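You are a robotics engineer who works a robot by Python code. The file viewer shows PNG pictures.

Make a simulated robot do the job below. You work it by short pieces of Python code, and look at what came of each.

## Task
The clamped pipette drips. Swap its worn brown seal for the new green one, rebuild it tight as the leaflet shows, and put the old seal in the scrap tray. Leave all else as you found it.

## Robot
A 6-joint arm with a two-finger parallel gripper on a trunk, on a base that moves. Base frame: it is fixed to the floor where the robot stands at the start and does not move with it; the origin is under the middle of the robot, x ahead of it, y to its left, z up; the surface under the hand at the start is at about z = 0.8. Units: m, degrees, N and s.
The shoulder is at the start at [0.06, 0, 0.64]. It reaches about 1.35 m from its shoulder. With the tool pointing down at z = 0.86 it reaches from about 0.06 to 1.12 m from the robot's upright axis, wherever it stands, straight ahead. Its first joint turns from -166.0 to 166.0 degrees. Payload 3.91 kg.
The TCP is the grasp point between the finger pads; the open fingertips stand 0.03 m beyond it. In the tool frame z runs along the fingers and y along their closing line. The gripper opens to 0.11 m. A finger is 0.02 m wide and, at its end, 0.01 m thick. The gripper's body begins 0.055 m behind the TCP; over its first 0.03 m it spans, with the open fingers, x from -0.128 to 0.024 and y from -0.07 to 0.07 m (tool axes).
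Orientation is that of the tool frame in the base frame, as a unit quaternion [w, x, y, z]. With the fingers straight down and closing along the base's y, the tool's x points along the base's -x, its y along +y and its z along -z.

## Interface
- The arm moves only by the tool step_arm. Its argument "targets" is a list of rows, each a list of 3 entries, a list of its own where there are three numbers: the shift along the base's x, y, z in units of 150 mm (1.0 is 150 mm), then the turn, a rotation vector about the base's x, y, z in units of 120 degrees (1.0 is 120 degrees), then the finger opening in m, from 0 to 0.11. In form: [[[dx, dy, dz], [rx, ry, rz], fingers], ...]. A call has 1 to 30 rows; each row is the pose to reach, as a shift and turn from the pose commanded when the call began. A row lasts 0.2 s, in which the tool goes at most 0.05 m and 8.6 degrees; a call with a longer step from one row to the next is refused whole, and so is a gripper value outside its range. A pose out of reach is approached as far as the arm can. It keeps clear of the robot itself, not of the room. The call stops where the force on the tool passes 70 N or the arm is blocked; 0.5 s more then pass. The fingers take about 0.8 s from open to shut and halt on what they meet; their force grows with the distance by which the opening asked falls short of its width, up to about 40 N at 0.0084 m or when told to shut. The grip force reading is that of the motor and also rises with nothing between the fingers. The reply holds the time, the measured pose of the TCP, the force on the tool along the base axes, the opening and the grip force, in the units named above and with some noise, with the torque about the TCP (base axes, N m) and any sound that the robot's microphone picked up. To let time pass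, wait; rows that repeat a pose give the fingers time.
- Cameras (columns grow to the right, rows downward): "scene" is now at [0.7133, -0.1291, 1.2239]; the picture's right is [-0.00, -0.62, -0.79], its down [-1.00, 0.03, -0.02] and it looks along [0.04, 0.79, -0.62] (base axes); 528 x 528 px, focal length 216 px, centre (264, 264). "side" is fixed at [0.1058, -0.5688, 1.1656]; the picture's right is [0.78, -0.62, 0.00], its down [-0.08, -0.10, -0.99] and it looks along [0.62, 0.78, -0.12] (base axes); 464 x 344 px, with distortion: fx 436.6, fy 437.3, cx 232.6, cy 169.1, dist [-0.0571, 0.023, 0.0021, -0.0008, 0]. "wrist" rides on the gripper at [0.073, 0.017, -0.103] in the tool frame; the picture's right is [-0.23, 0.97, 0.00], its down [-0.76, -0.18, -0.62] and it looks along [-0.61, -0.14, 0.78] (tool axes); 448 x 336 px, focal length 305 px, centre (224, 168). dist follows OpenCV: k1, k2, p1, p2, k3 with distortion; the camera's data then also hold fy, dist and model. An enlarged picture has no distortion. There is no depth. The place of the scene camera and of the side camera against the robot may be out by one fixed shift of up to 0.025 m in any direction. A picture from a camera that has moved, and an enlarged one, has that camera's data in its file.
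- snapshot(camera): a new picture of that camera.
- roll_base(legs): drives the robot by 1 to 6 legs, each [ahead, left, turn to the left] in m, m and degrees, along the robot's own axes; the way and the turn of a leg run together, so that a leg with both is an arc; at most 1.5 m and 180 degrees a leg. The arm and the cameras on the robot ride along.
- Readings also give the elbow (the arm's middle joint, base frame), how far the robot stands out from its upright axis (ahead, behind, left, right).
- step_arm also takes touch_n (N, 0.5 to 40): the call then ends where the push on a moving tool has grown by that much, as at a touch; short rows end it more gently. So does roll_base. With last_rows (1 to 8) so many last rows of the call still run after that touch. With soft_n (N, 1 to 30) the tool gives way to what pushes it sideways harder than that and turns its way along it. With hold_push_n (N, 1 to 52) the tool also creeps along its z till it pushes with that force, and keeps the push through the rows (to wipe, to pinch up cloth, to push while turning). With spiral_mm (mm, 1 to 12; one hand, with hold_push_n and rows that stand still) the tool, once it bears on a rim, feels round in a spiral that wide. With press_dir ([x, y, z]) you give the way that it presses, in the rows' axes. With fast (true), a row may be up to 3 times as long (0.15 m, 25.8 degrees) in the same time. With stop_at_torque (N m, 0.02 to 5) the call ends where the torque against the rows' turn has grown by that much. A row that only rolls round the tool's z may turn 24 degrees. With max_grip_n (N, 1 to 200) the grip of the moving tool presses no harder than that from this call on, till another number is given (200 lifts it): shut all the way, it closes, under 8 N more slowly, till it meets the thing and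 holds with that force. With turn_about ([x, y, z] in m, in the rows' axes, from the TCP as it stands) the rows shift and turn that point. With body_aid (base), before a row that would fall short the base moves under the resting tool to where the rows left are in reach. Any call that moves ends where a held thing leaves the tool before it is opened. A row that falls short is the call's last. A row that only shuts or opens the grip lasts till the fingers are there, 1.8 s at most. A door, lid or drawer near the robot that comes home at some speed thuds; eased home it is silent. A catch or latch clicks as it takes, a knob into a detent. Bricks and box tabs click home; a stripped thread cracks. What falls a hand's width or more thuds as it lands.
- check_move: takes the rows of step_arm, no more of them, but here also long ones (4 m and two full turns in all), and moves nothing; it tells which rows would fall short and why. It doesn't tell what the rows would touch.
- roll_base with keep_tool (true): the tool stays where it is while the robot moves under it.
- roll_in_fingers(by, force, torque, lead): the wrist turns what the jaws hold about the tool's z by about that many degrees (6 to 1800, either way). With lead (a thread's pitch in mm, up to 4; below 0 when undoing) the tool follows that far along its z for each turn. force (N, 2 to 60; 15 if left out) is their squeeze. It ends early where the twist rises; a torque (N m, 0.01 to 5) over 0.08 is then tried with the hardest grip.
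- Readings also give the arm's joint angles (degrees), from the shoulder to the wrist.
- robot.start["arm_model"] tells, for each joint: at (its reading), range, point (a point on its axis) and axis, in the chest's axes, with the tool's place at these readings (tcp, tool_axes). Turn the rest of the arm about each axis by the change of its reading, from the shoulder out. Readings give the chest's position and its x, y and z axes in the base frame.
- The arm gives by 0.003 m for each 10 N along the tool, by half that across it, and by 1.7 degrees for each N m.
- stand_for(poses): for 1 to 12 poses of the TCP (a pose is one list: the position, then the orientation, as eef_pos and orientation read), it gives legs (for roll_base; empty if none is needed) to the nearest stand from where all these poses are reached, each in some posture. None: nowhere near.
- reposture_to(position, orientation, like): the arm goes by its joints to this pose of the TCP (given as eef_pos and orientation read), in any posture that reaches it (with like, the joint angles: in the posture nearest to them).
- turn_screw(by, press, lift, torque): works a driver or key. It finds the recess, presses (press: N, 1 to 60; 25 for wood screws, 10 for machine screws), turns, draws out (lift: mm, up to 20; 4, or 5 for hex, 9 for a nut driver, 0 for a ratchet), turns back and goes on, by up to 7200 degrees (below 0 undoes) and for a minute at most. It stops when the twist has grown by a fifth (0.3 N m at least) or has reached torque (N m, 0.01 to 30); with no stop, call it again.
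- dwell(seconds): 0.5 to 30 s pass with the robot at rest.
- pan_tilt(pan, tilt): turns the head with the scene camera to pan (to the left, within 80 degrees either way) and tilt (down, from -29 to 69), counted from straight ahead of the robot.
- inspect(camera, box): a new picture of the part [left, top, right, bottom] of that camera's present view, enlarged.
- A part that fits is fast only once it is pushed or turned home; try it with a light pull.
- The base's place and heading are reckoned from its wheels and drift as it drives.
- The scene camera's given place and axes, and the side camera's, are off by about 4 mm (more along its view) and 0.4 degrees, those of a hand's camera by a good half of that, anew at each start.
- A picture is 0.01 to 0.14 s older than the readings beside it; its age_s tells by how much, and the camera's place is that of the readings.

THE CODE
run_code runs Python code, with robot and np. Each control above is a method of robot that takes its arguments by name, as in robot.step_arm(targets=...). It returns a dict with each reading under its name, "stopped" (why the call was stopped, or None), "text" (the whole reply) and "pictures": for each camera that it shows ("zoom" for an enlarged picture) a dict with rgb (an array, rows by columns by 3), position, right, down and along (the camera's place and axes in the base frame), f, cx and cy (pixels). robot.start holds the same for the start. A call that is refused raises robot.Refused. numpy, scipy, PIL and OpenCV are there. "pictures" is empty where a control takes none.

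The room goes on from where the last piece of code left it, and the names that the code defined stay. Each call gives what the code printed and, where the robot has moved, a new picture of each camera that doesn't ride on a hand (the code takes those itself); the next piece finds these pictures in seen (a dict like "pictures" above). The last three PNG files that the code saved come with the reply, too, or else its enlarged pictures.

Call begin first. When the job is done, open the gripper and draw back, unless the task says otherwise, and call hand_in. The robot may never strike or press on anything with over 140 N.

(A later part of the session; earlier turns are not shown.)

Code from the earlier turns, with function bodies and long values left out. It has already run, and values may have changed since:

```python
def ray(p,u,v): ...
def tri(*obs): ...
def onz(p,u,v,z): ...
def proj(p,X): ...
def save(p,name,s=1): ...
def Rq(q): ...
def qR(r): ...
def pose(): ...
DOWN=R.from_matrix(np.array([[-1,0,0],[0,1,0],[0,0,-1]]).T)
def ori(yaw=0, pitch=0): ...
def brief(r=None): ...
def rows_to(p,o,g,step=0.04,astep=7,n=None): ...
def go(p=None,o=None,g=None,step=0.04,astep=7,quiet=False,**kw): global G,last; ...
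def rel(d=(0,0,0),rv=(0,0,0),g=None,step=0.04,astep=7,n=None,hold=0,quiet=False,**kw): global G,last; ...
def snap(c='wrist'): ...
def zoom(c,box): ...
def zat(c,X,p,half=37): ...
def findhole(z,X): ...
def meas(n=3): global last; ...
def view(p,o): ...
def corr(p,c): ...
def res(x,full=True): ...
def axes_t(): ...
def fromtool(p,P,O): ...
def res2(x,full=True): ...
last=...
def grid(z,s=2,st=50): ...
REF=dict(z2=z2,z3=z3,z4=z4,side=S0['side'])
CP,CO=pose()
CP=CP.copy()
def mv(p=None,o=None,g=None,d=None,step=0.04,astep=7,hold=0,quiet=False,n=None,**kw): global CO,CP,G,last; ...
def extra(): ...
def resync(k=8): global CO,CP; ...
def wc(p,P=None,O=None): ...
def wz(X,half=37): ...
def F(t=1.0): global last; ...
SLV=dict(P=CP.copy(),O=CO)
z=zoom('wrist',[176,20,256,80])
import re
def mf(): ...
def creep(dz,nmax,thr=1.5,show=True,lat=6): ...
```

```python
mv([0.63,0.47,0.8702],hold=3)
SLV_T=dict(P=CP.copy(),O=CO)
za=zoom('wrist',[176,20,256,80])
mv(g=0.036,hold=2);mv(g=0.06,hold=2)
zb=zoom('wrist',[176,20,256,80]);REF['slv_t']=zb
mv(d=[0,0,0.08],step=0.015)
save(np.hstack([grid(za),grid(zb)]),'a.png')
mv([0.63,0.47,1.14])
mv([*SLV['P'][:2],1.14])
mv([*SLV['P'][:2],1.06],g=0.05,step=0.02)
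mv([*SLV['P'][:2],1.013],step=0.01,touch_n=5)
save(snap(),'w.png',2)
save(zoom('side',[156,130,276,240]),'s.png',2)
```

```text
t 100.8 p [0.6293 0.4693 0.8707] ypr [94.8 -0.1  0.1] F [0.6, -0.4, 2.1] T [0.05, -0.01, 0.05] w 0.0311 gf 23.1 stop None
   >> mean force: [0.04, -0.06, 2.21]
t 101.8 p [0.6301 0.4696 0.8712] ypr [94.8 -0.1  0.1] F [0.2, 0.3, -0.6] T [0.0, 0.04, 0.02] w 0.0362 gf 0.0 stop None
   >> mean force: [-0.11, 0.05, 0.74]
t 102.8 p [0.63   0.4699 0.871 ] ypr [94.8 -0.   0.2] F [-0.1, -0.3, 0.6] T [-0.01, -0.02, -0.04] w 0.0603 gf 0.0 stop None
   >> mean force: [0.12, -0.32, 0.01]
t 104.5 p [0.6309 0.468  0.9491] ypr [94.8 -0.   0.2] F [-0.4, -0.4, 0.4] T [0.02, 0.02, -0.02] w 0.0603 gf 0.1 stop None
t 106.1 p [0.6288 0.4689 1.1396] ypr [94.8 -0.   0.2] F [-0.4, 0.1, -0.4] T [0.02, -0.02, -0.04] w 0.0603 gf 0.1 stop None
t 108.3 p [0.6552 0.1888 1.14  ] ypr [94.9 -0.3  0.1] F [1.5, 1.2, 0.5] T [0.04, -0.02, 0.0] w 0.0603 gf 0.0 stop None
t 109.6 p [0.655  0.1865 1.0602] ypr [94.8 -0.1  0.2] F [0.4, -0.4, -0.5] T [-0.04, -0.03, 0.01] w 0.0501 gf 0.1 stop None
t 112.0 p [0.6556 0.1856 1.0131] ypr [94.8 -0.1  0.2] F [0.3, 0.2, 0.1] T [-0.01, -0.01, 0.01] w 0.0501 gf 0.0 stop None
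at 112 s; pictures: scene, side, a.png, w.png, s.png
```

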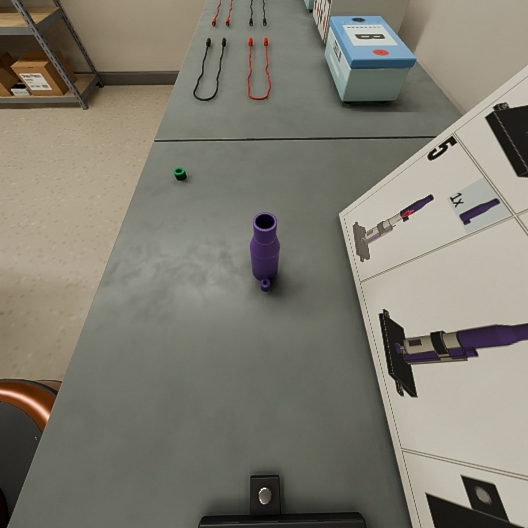

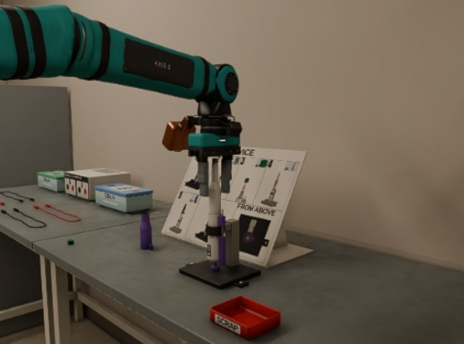

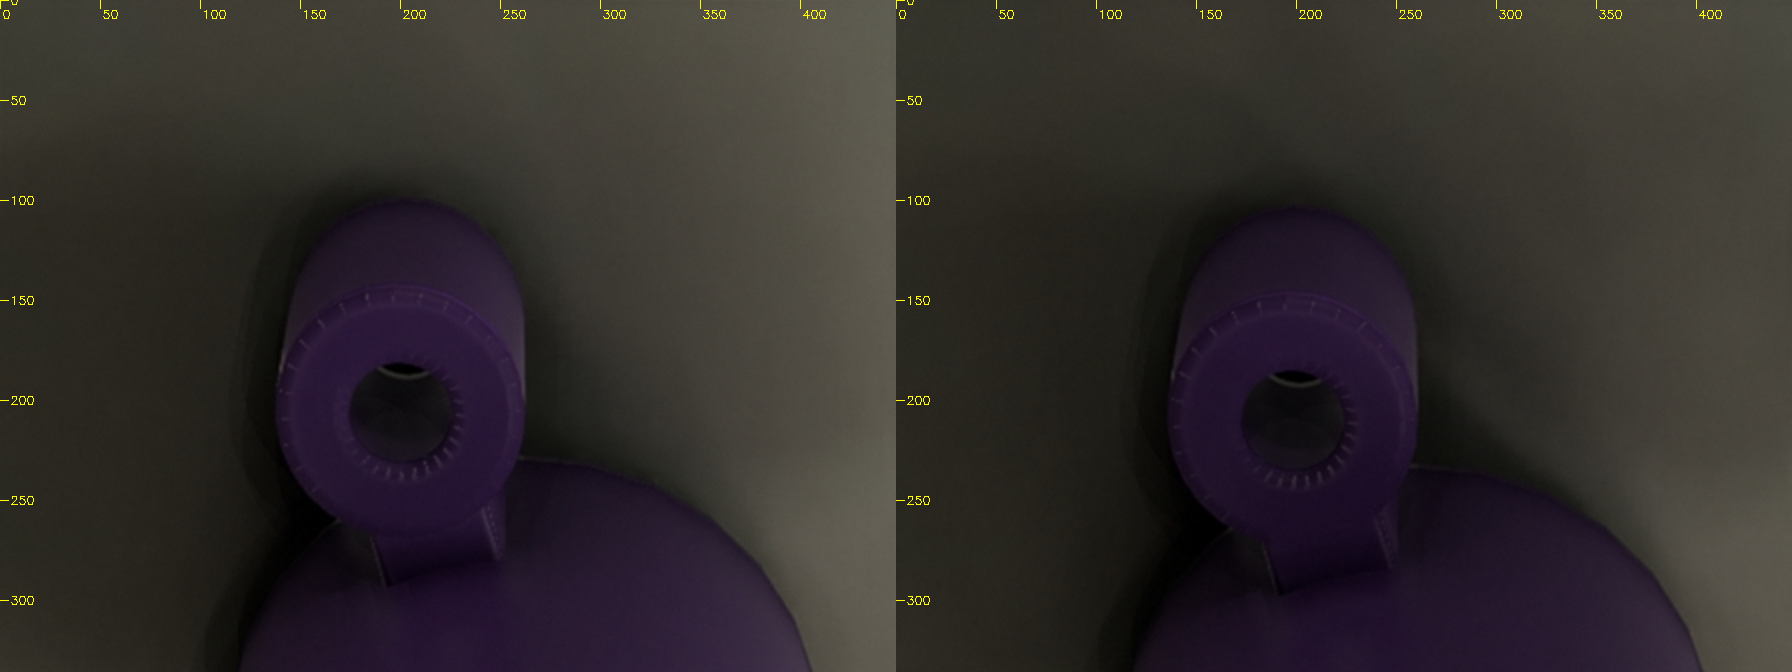

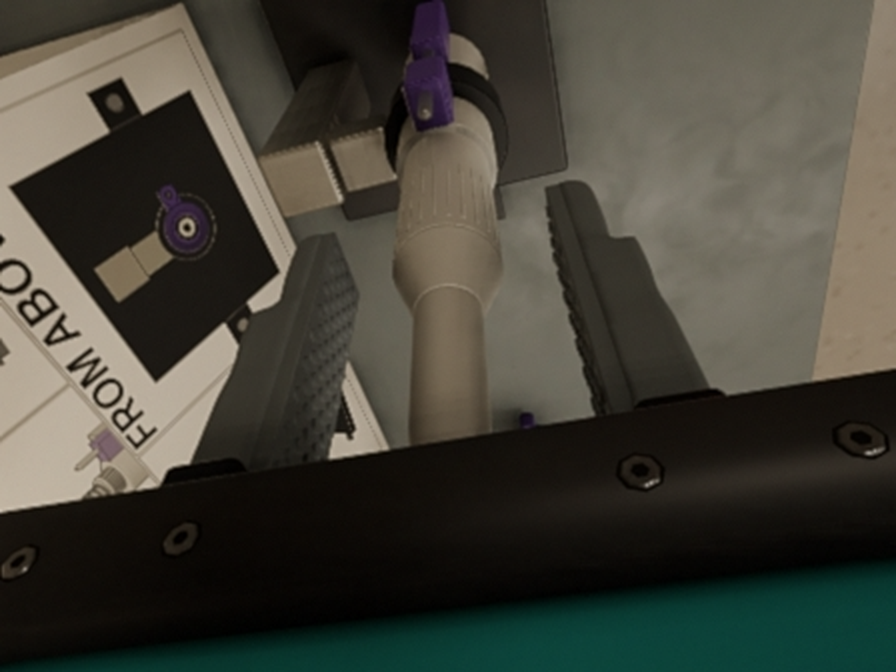

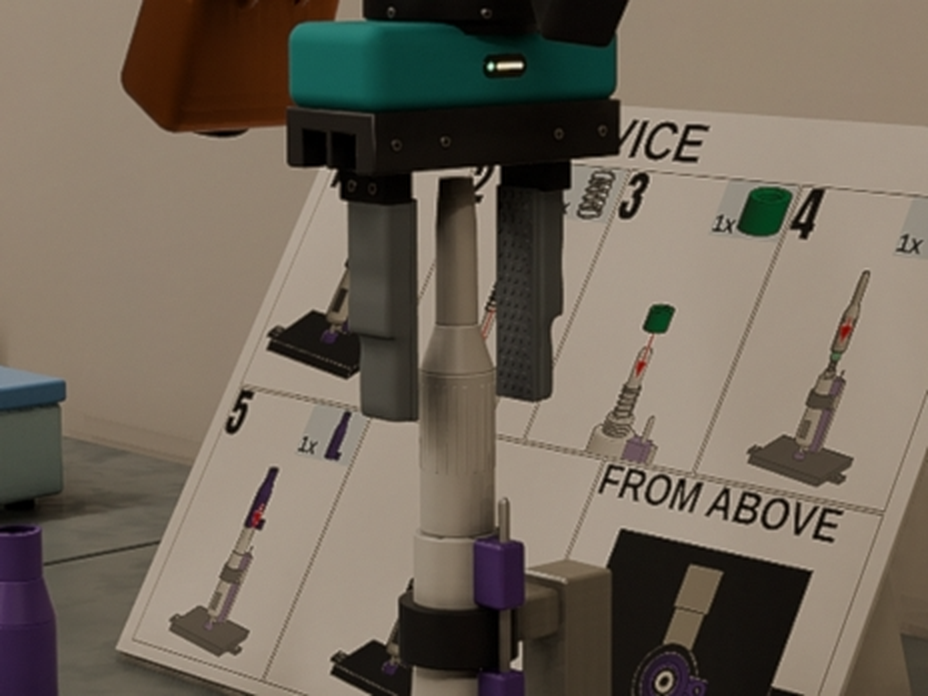

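```python
C0=SLV['P'].copy()
REF['shaft_w']=zoom('wrist',[176,20,256,80])
for yaw in (180,90):
    mv(C0,ori(yaw),g=0.04,hold=1,quiet=True);f0=F(0.5)
    mv(g=0.0,hold=3,max_grip_n=25,quiet=True);f=F(1.0)-f0
    print(yaw,f,last['gripper_width'],last['wrist_torque'],last['joint angles'])
    mv(g=0.04,hold=2,quiet=True)
```

```text
180 [0.4  1.16 0.8 ] 0.0248 [0.03, -0.02, 0.01] [-17.5, 2.5, 0.0, 93.3, 0.0, 84.4, -162.5]
90 [ 0.1   1.03 -0.02] 0.0247 [0.02, -0.02, 0.04] [-17.4, 2.4, 0.0, 93.5, 0.2, 84.0, -72.7]
at 126 s; pictures: scene, side, 203_zoom.png
```

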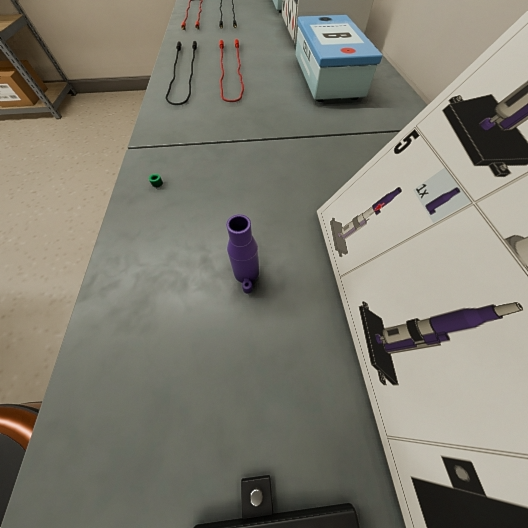

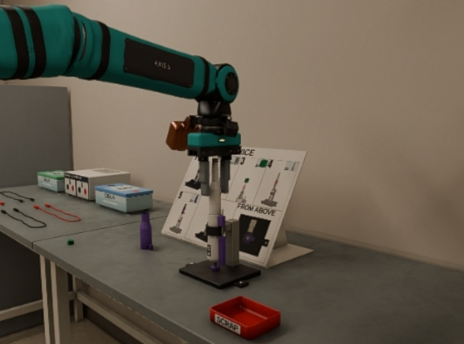

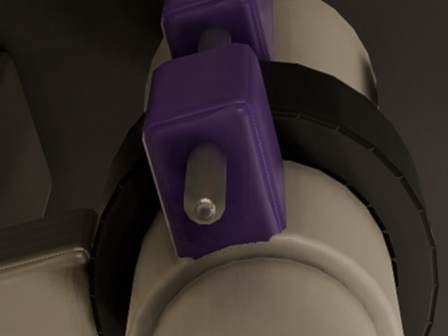

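```python
C0[1]+=0.0001
mv(C0,ori(60),g=0.04,quiet=True)
mv(g=0.0,hold=3,max_grip_n=200)
for yaw in (61,62,63,64,66,69,75,90,120,150,180):
    mv(o=ori(yaw),hold=2,quiet=True);print(yaw,mf(),last['wrist_torque'],round((pose()[1]*DOWN.inv()).as_euler('ZYX',degrees=True)[0],1),last['gripper_width'],[l for l in last['text'].split('\n') if 'heard' in l],last['stopped'])
    if abs(last['wrist_torque'][2])>1.2 or last['stopped']: break
save(np.hstack([grid(REF['shaft']),grid(zoom('side',[176,180,256,240]))]),'a.png')
```

```text
t 128.8 p [0.6552 0.187  1.0125] ypr [59.8 -0.3 -0. ] F [0.6, -0.1, 0.4] T [0.03, 0.09, -0.03] w 0.0248 gf 40.5 stop None
   >> mean force: [-0.12, -0.09, 0.43]
61 [-2.28  0.24  0.01] [0.07, 0.01, -0.2] 60.4 0.0248 [] None
62 [ 0.06 -0.56  0.32] [-0.02, -0.03, -0.18] 61.6 0.0248 [] None
63 [-1.77  0.13 -0.08] [0.01, 0.02, -0.21] 62.4 0.0248 [] None
64 [ 0.24 -0.23  0.07] [0.03, -0.06, -0.23] 63.5 0.0248 [] None
66 [ 0.45 -0.69  0.28] [0.0, -0.04, -0.2] 65.5 0.0248 [] None
69 [ 1.56 -0.68 -0.17] [0.02, 0.01, -0.16] 68.7 0.0248 [] None
75 [ 1.26 -0.76 -0.06] [-0.02, -0.05, -0.1] 74.5 0.0248 [] None
90 [0.84 0.47 0.1 ] [0.06, -0.04, -0.01] 90.2 0.0248 [] None
120 [-0.17 -0.97  0.12] [0.02, 0.01, -0.03] 119.9 0.0248 [] None
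150 [-2.18  0.04  0.85] [0.02, -0.04, -0.05] 149.9 0.0248 [] None
180 [0.43 0.08 0.87] [0.07, -0.07, -0.01] 179.9 0.0248 [] None
at 140 s; pictures: scene, side, a.png
```

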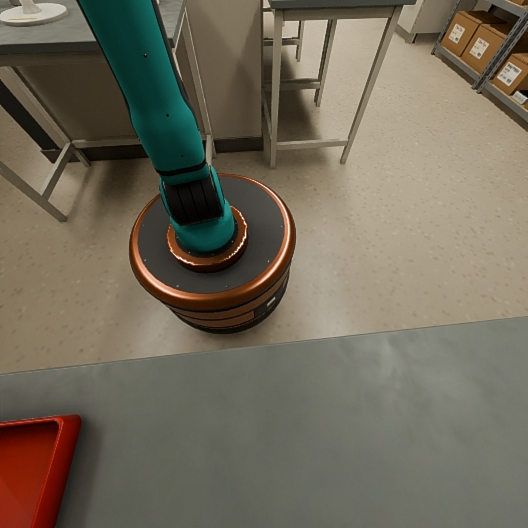

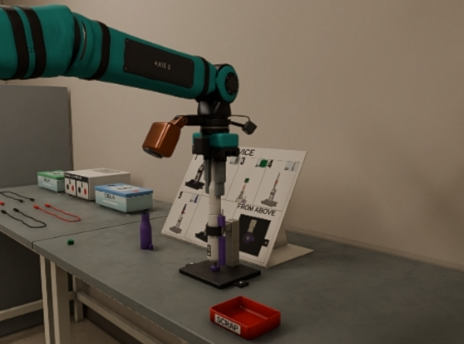

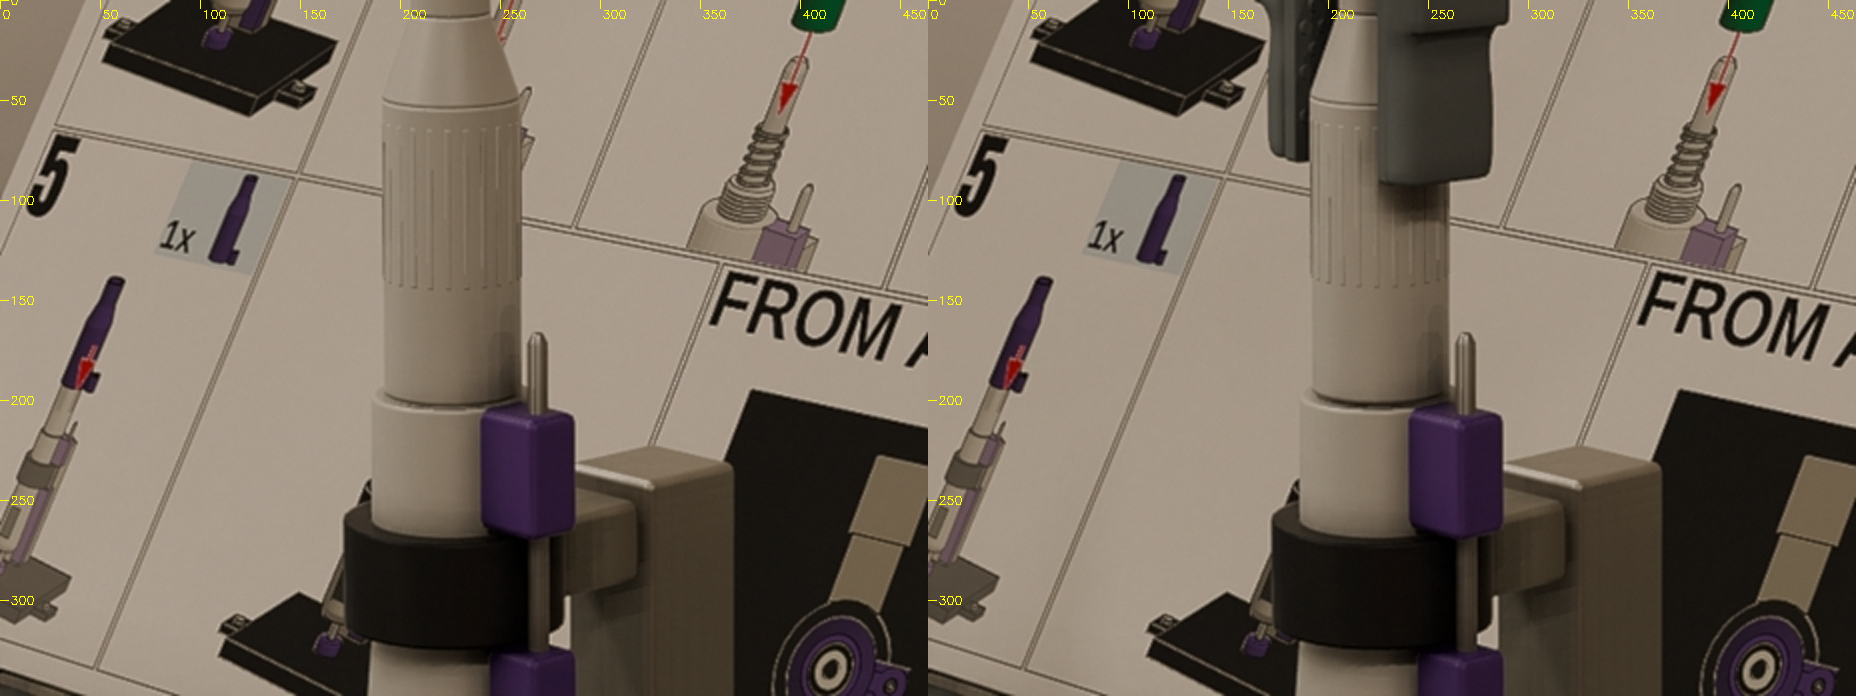

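```python
def heard(): return [l for l in last['text'].split('\n') if 'heard' in l]
turned=120
def pulltest(dz=0.0012):
    f0=F(0.5);mv(d=[0,0,dz],hold=3,quiet=True);h=heard();f=mf()
    return f0[2],f[2],h
def unstroke():
    global turned
    mv(g=0.036,hold=1,quiet=True)
    mv(o=ori(60),astep=20,quiet=True)
    mv(g=0.0,hold=2,quiet=True)
    mv(d=[0,0,0.0004],o=ori(180),astep=8,hold=2,quiet=True);turned+=120
    print(turned,CP[2],mf(),last['wrist_torque'],heard(),last['stopped'])
mv(d=[0,0,0.0004],quiet=True)
for k in range(4):
    a,b,h=pulltest();print('pull',a,b,h)
    if b-a>-1.8: print('free?');break
    mv(d=[0,0,-0.0012],quiet=True)
    if k<3: unstroke()
save(np.hstack([grid(REF['shaft']),grid(zoom('side',[176,180,256,240]))]),'a.png')
```

```text
pull 0.63 -3.12 []
240 1.0137999999999998 [-1.04  0.09 -0.18] [0.03, -0.03, -0.02] [] None
pull -0.45 -2.94 []
360 1.0141999999999998 [ 1.27 -0.33  1.23] [0.03, -0.05, 0.01] [] None
pull 1.28 -1.67 []
480 1.0145999999999997 [ 0.07  0.07 -0.21] [0.01, -0.03, -0.03] [] None
pull -0.66 -2.83 []
at 168 s; pictures: scene, side, a.png
```

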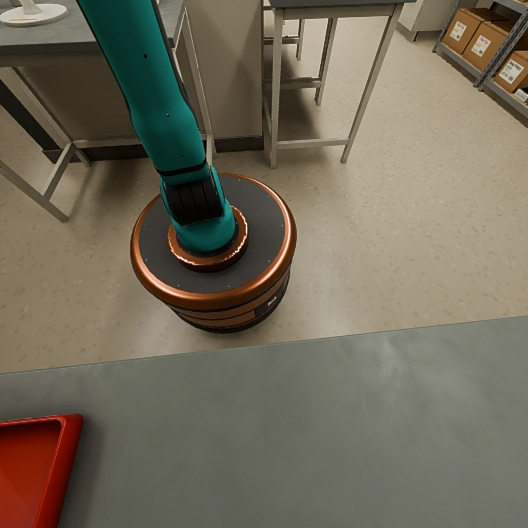

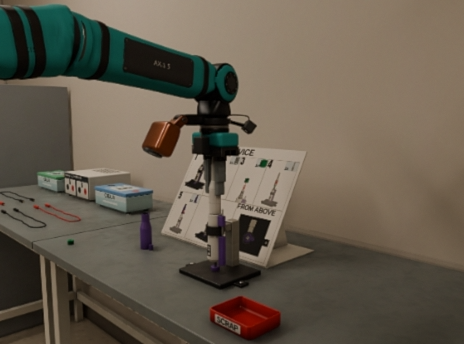

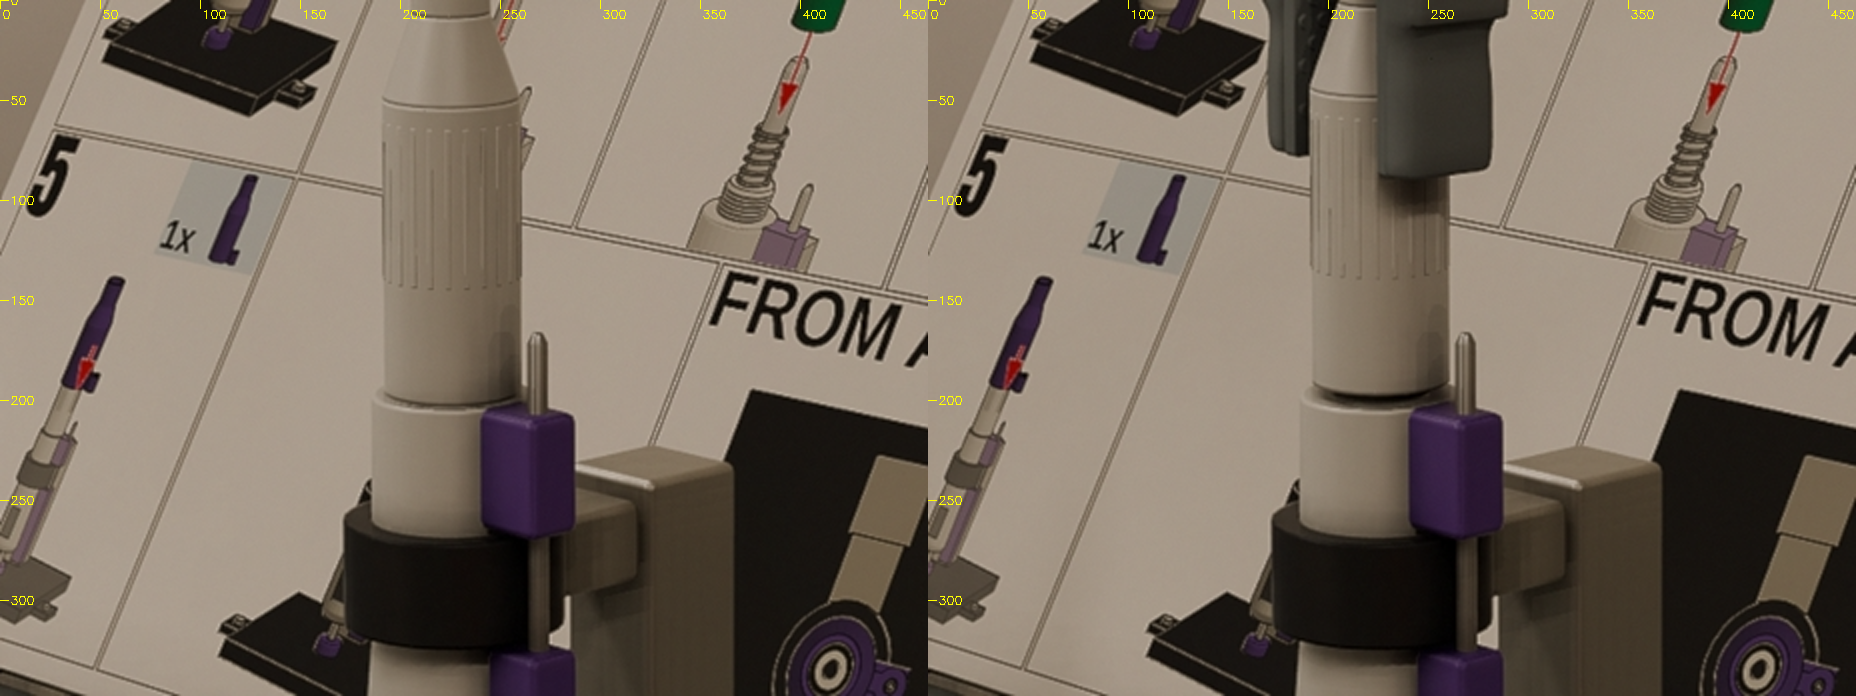

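```python
def unstroke():
    global turned
    mv(g=0.036,hold=1,quiet=True)
    mv(o=ori(60),astep=20,quiet=True)
    mv(g=0.0,hold=2,quiet=True)
    mv(d=[0,0,0.0005],o=ori(180),astep=8,hold=2,quiet=True);turned+=120
    print(turned,CP[2],mf(),last['wrist_torque'],heard(),last['stopped'])
mv(d=[0,0,0.0004],quiet=True)
for k in range(4):
    unstroke()
    if heard() or last['stopped']: break
    a,b,h=pulltest(0.0015);print('pull',a,b,h)
    if b-a>-2.0 or h: print('free?');break
    mv(d=[0,0,-0.0015],quiet=True)
save(np.hstack([grid(REF['shaft']),grid(zoom('side',[176,180,256,240]))]),'a.png')
```

```text
600 1.0154999999999996 [-0.55 -0.67  0.07] [0.02, -0.03, -0.04] [] None
pull -0.16 -2.7 []
720 1.0159999999999996 [-1.38 -2.27 -0.28] [0.03, -0.03, 0.01] [] None
pull -0.16 -1.97 []
free?
at 186 s; pictures: scene, side, a.png
```

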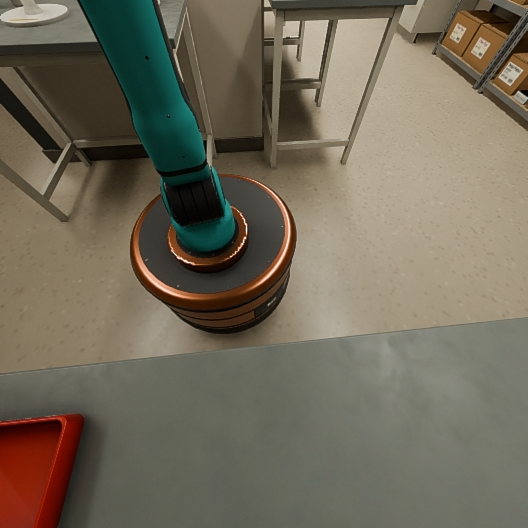

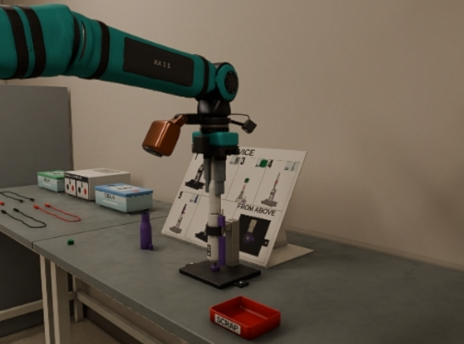

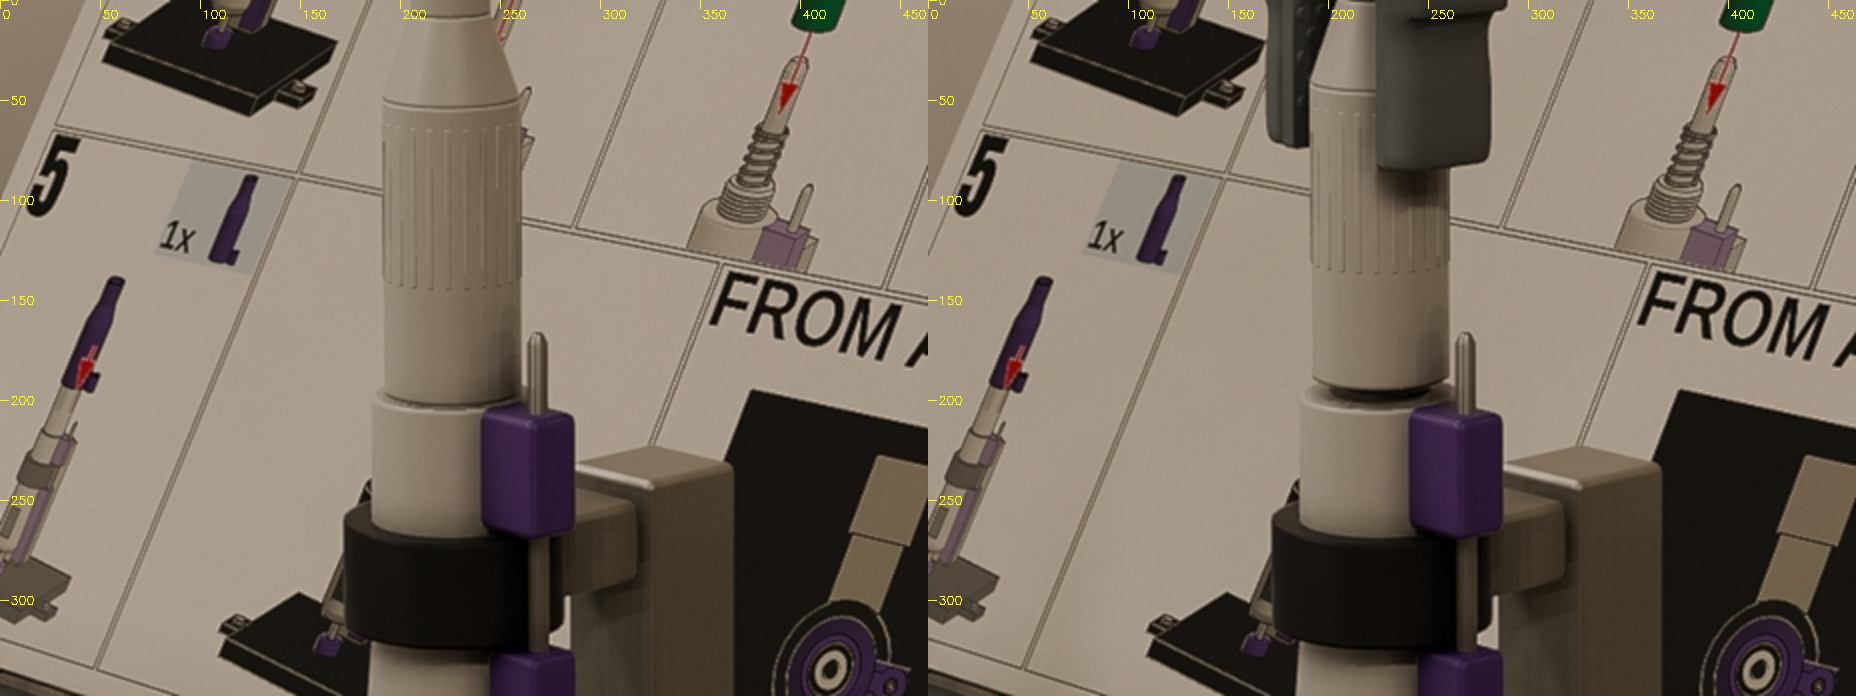

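```python
mv(d=[0,0,0.001],hold=3);f=mf()
if f[2]<-3:
    mv(d=[0,0,-0.0025],quiet=True)
    for k in range(4):
        unstroke()
        if heard() or last['stopped']: break
        a,b,h=pulltest(0.002);print('pull',a,b,h)
        if b>-1.5 or h: print('free?');break
        mv(d=[0,0,-0.002],quiet=True)
save(np.hstack([grid(REF['shaft']),grid(zoom('side',[176,180,256,240]))]),'a.png')
```

```text
t 187.1 p [0.6551 0.1871 1.0148] ypr [-179.9   -0.2   -0. ] F [-2.2, -2.3, -4.5] T [-0.02, -0.05, -0.02] w 0.0246 gf 40.0 stop None
   >> mean force: [-1.57, -2.57, -4.37]
840 1.0164999999999995 [-2.19  0.07  0.83] [0.01, -0.06, 0.01] [] None
pull 1.09 -3.72 []
960 1.0169999999999995 [-4.02  0.67  1.27] [0.01, -0.03, -0.05] [] None
pull 1.15 -4.0 []
1080 1.0174999999999994 [0.23 0.18 0.01] [0.01, 0.02, 0.01] [] None
pull 0.02 0.05 []
free?
at 214 s; pictures: scene, side, a.png
```

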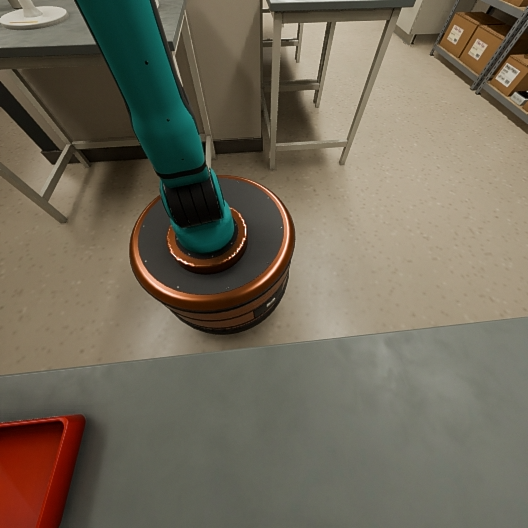

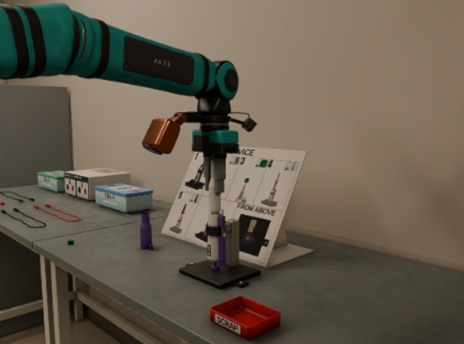

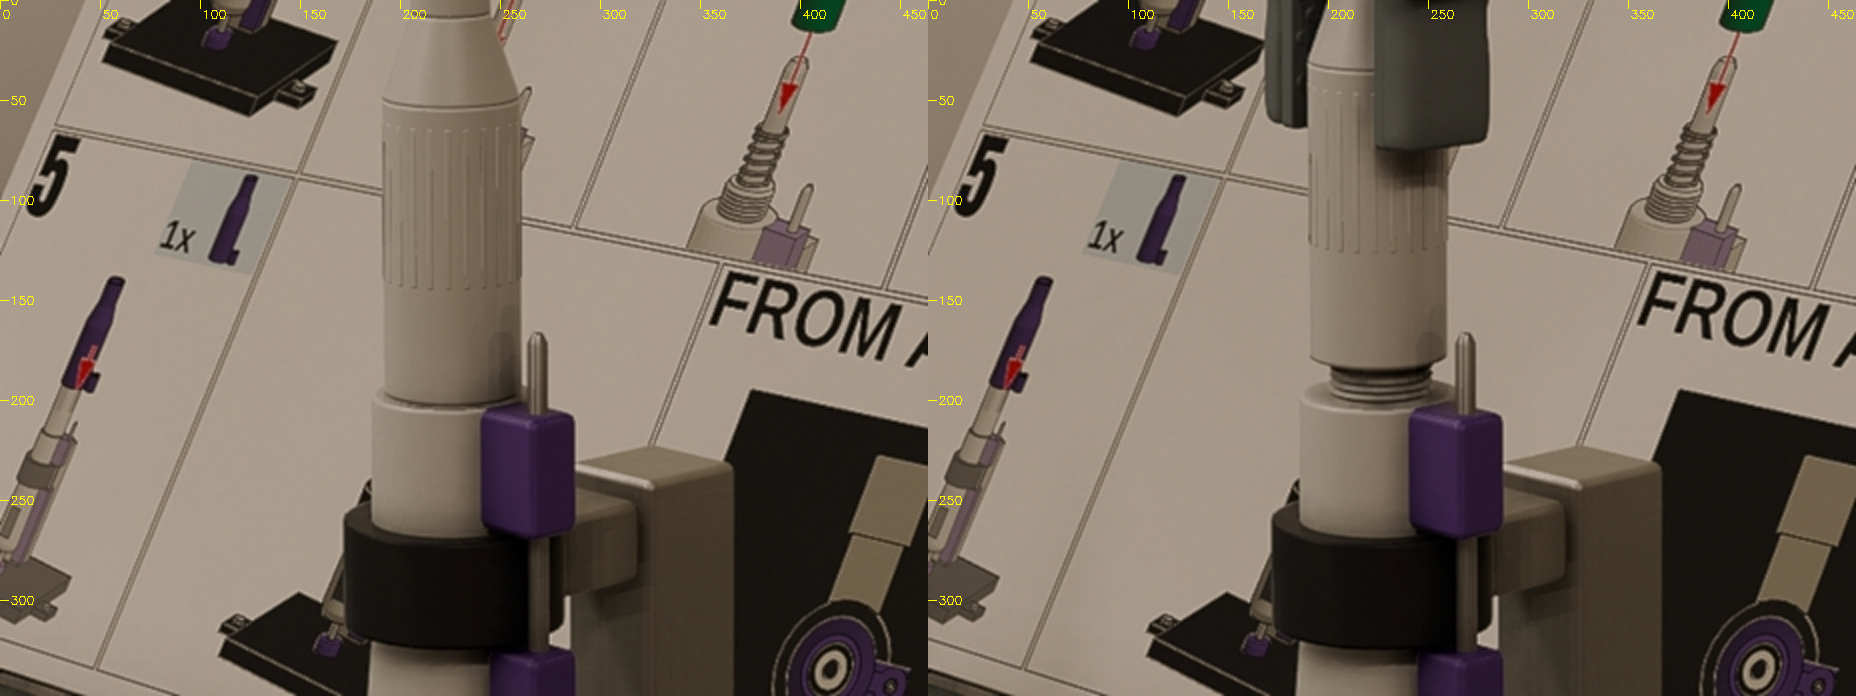

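```python
SH=dict(P=CP.copy(),O=CO)
ims=[]
for z in (1.03,1.05,1.07,1.10):
    mv([*C0[:2],z],step=0.003,hold=2,quiet=True);print(z,mf(),heard(),last['stopped'])
    ims.append(grid(zoom('side',[176,170,256,230]))[:,250:700])
save(np.hstack(ims),'a.png')
mv(o=ori(95),astep=8)
REF['shaft_up']=(CP.copy(),snap(),zoom('wrist',[176,30,276,105]))
save(REF['shaft_up'][1],'w.png',2)
```

```text
1.03 [-0.07  0.23  0.11] [] None
1.05 [-0.02 -0.01 -0.05] [] None
1.07 [0.16 0.16 0.06] [] None
1.1 [-0.49 -0.24 -0.3 ] [] None
t 224.3 p [0.6549 0.1865 1.0987] ypr [95.3 -0.3 -0. ] F [-0.2, 0.2, -0.1] T [-0.02, 0.0, 0.0] w 0.0248 gf 40.3 stop None
at 224 s; pictures: scene, side, a.png, w.png
```

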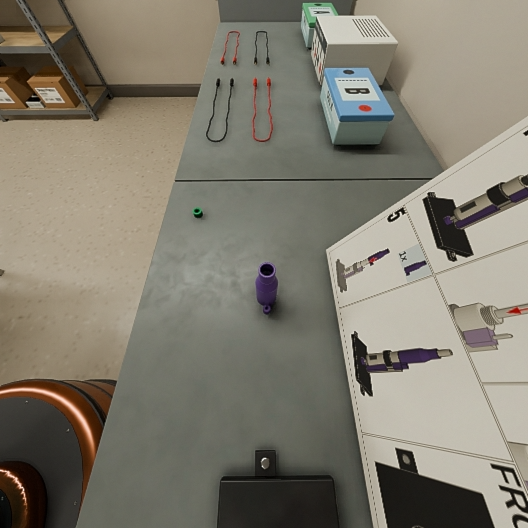

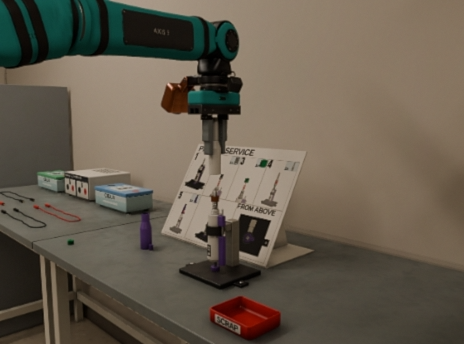

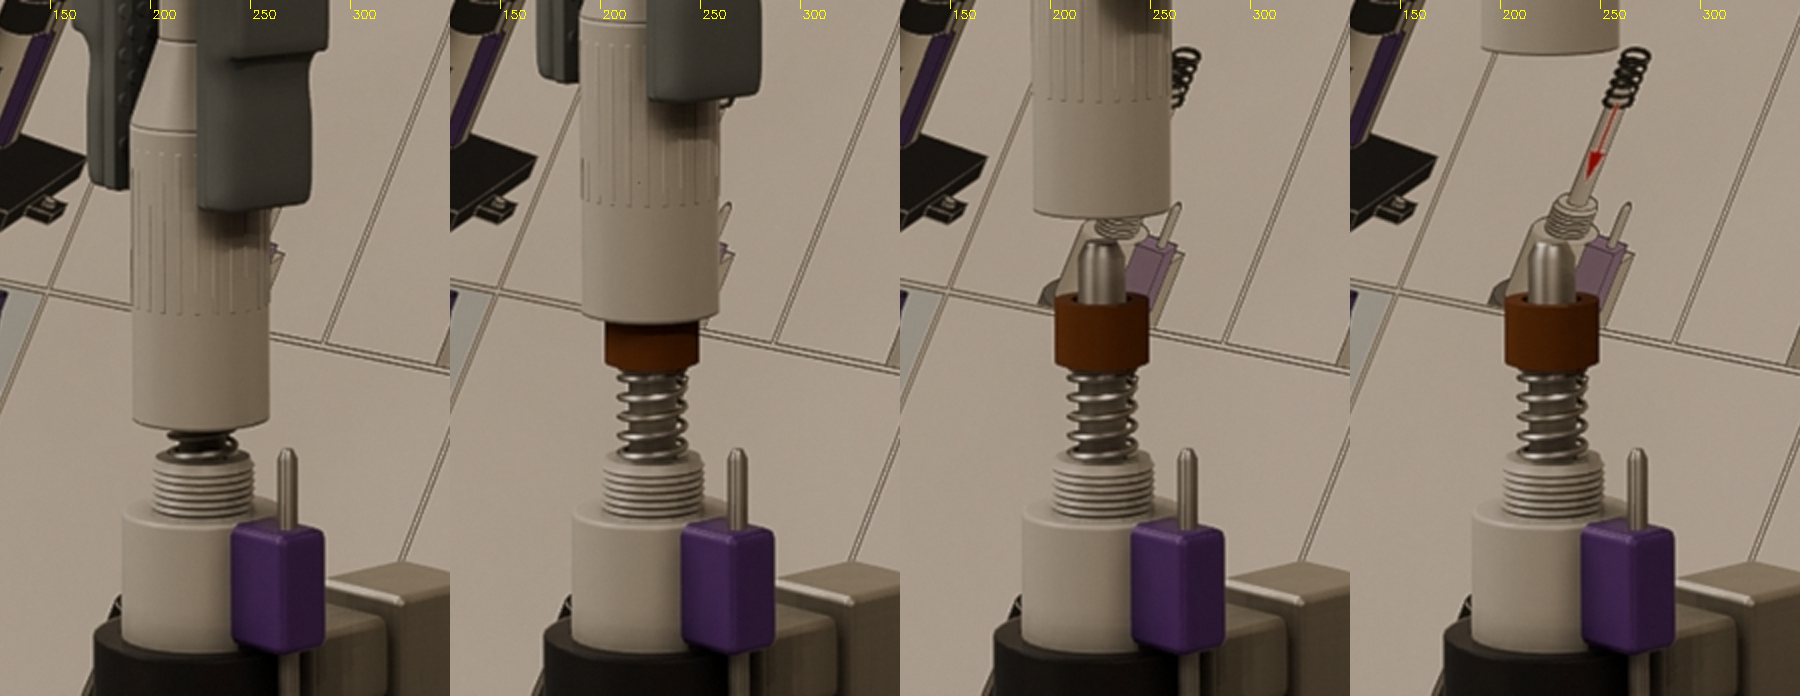

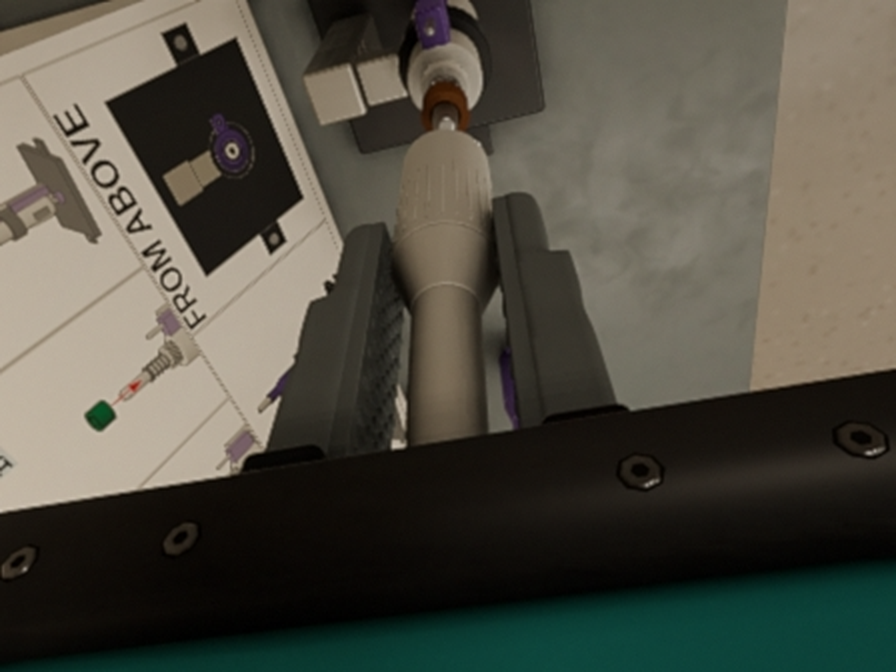

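```python
REF['seal']=zoom('side',[176,170,256,230])
mv([*C0[:2],1.12],quiet=True)
mv([0.54,0.36,1.12],step=0.025,quiet=True)
mv([0.54,0.36,0.89],step=0.025,quiet=True)
mv([0.54,0.36,0.877],step=0.004,hold=2)
creep(-0.0007,14,thr=1.0)
save(snap(),'w.png',2)
```

```text
t 231.1 p [0.5405 0.3597 0.877 ] ypr [94.8 -0.3  0.1] F [0.8, 0.0, -0.2] T [0.02, 0.02, 0.0] w 0.0248 gf 39.9 stop None
   >> mean force: [0.1, -0.25, -0.13]
0.8763 [-0.22  0.18 -0.19] [0.5405, 0.3595, 0.8765] 0.0248 [] 
0.8756 [0.03 0.08 0.12] [0.5403, 0.3585, 0.8754] 0.0248 [] 
0.8749 [-0.24  0.27 -0.48] [0.5403, 0.3582, 0.8749] 0.0248 [] 
0.8742 [-0.23  0.38 -0.42] [0.5392, 0.3601, 0.8745] 0.0248 [] 
0.8735 [-0.02  0.02 -0.41] [0.5405, 0.3603, 0.8728] 0.0248 [] 
0.8728 [-0.13  0.2  -0.19] [0.5404, 0.3602, 0.8723] 0.0248 [] 
0.8721 [ 0.18 -0.1  -0.33] [0.5396, 0.3604, 0.8721] 0.0248 [] 
0.8714 [-1.17  0.18  2.62] [0.5404, 0.36, 0.873] 0.0248 []
at 238 s; pictures: scene, side, w.png
```

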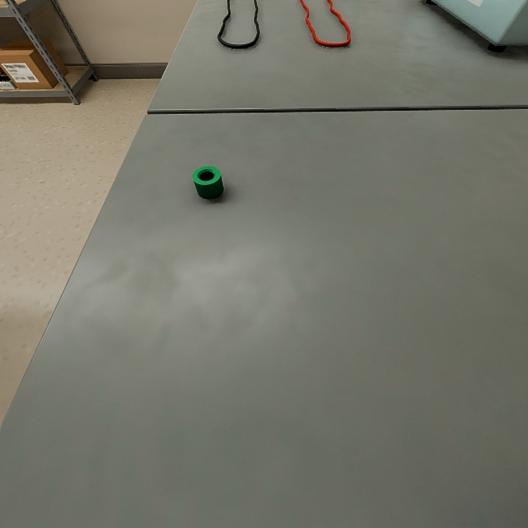

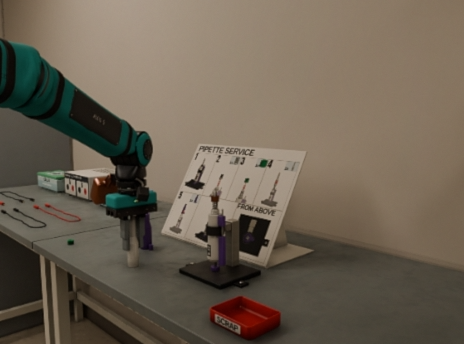

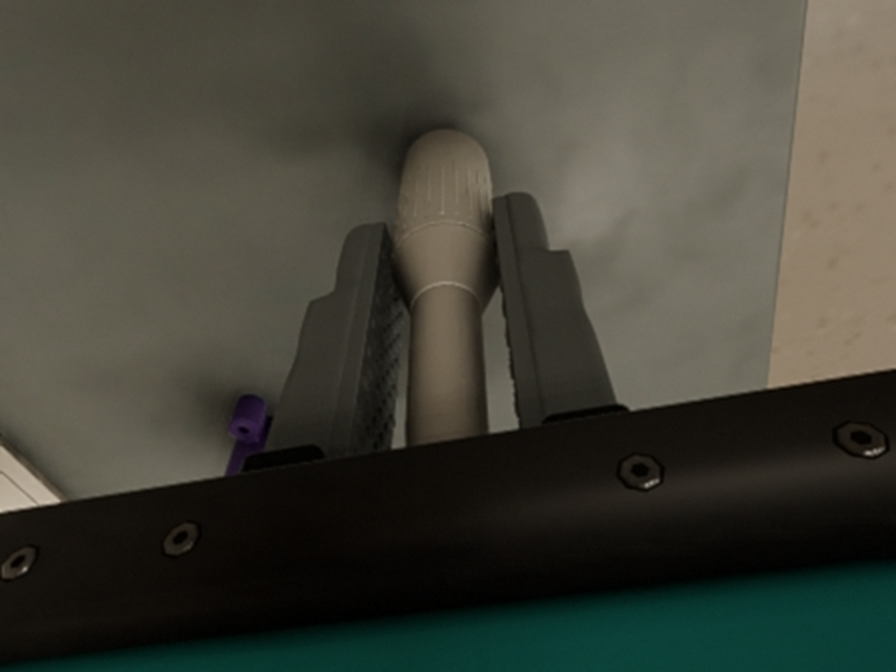

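```python
mv([0.54,0.36,0.8718],hold=2,quiet=True);print(mf())
SH_T=dict(P=CP.copy(),O=CO)
mv(g=0.03,hold=2,quiet=True);mv(g=0.055,hold=2,quiet=True)
REF['sh_t']=zoom('wrist',[176,30,276,105])
mv(d=[0,0,0.10],step=0.015,quiet=True)
mv([0.54,0.36,1.08],quiet=True)
mv([*C0[:2],1.08],g=0.04,quiet=True)
mv([*C0[:2],1.03],step=0.02,quiet=True)
mv([*C0[:2],1.0025],step=0.006,hold=2)
REF['seal_w']=wz([*C0[:2],0.98],40)
save(np.hstack([grid(REF['seal_w']),grid(zoom('side',[176,170,256,230]))[:672]]),'a.png')
print(proj(REF['seal_w'],[*C0[:2],0.9935]),proj(REF['seal_w'],[*C0[:2],0.983]))
```

```text
[ 0.03 -0.73  1.19]
t 248.5 p [0.6547 0.1872 1.0028] ypr [94.8 -0.2  0.3] F [-1.2, -0.2, -0.1] T [-0.04, 0.01, 0.01] w 0.0398 gf 0.1 stop None
   >> mean force: [-0.21, -0.06, -0.15]
[226.2931 254.6964] [226.6287 184.8396]
at 249 s; pictures: scene, side, a.png
```

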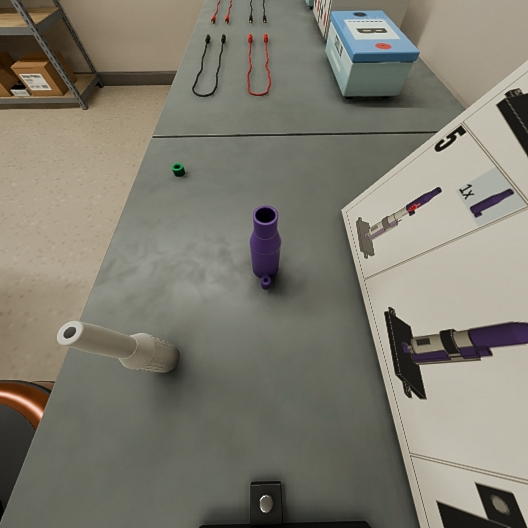

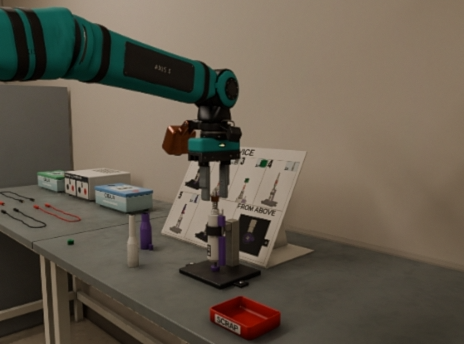

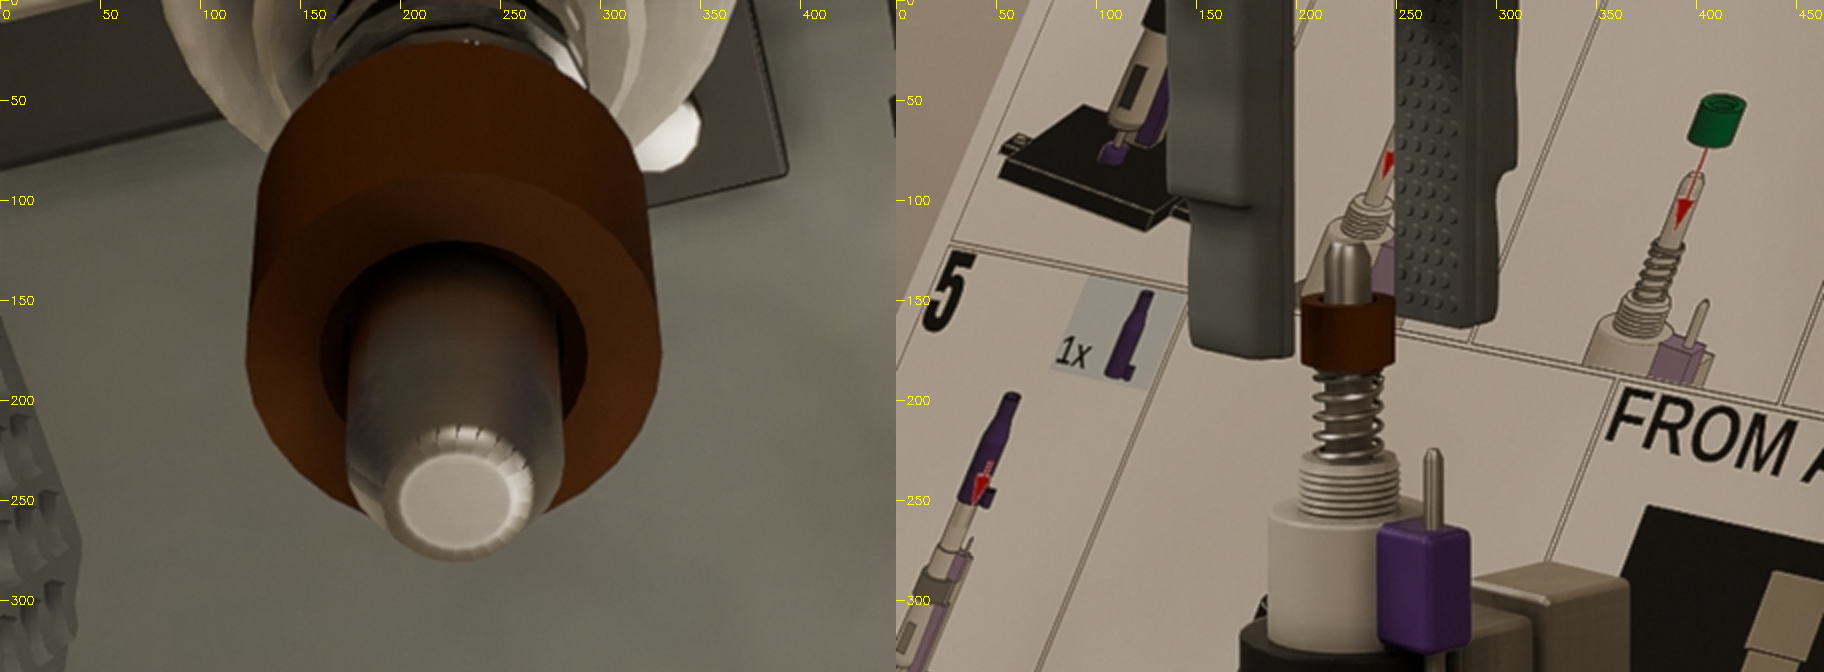

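```python
mv([*C0[:2],1.000],hold=1,quiet=True)
mv(g=0.0,hold=3,max_grip_n=12)
SEAL=dict(P=CP.copy(),O=CO)
BOX=[182,100,262,160]
REF['seal_g']=zoom('wrist',BOX)
creep(0.002,5,thr=15)
REF['seal_g2']=zoom('wrist',BOX)
mv([*C0[:2],1.028],step=0.004,hold=2)
REF['seal_g3']=zoom('wrist',BOX)
save(np.hstack([grid(REF['seal_g']),grid(REF['seal_g3'])]),'a.png')
save(grid(zoom('side',[176,170,256,230])),'b.png')
```

```text
t 251.4 p [0.6535 0.1888 0.9997] ypr [94.8 -0.1 -0.2] F [0.4, 0.4, -0.2] T [-0.03, -0.03, 0.03] w 0.0173 gf 8.0 stop None
   >> mean force: [0.11, -0.16, 0.24]
1.002 [-0.19  0.14 -0.21] [0.6549, 0.1868, 1.0023] 0.0173 [] 
1.004 [-0.1  -0.23 -0.31] [0.6544, 0.1882, 1.0032] 0.0173 [] 
1.006 [ 0.09 -1.53 -0.41] [0.6542, 0.188, 1.0053] 0.0173 [] 
1.008 [ 0.18 -0.15 -0.47] [0.654, 0.1879, 1.0084] 0.0173 [] 
1.01 [-0.33 -0.23 -0.03] [0.6551, 0.1879, 1.0099] 0.0173 [] 
t 257.4 p [0.6551 0.1887 1.0282] ypr [94.8 -0.1 -0.2] F [0.3, -0.4, -0.1] T [-0.02, 0.01, 0.02] w 0.0173 gf 7.6 stop None
   >> mean force: [-0.2, -0.06, 0.02]
at 257 s; pictures: scene, side, a.png, b.png
```

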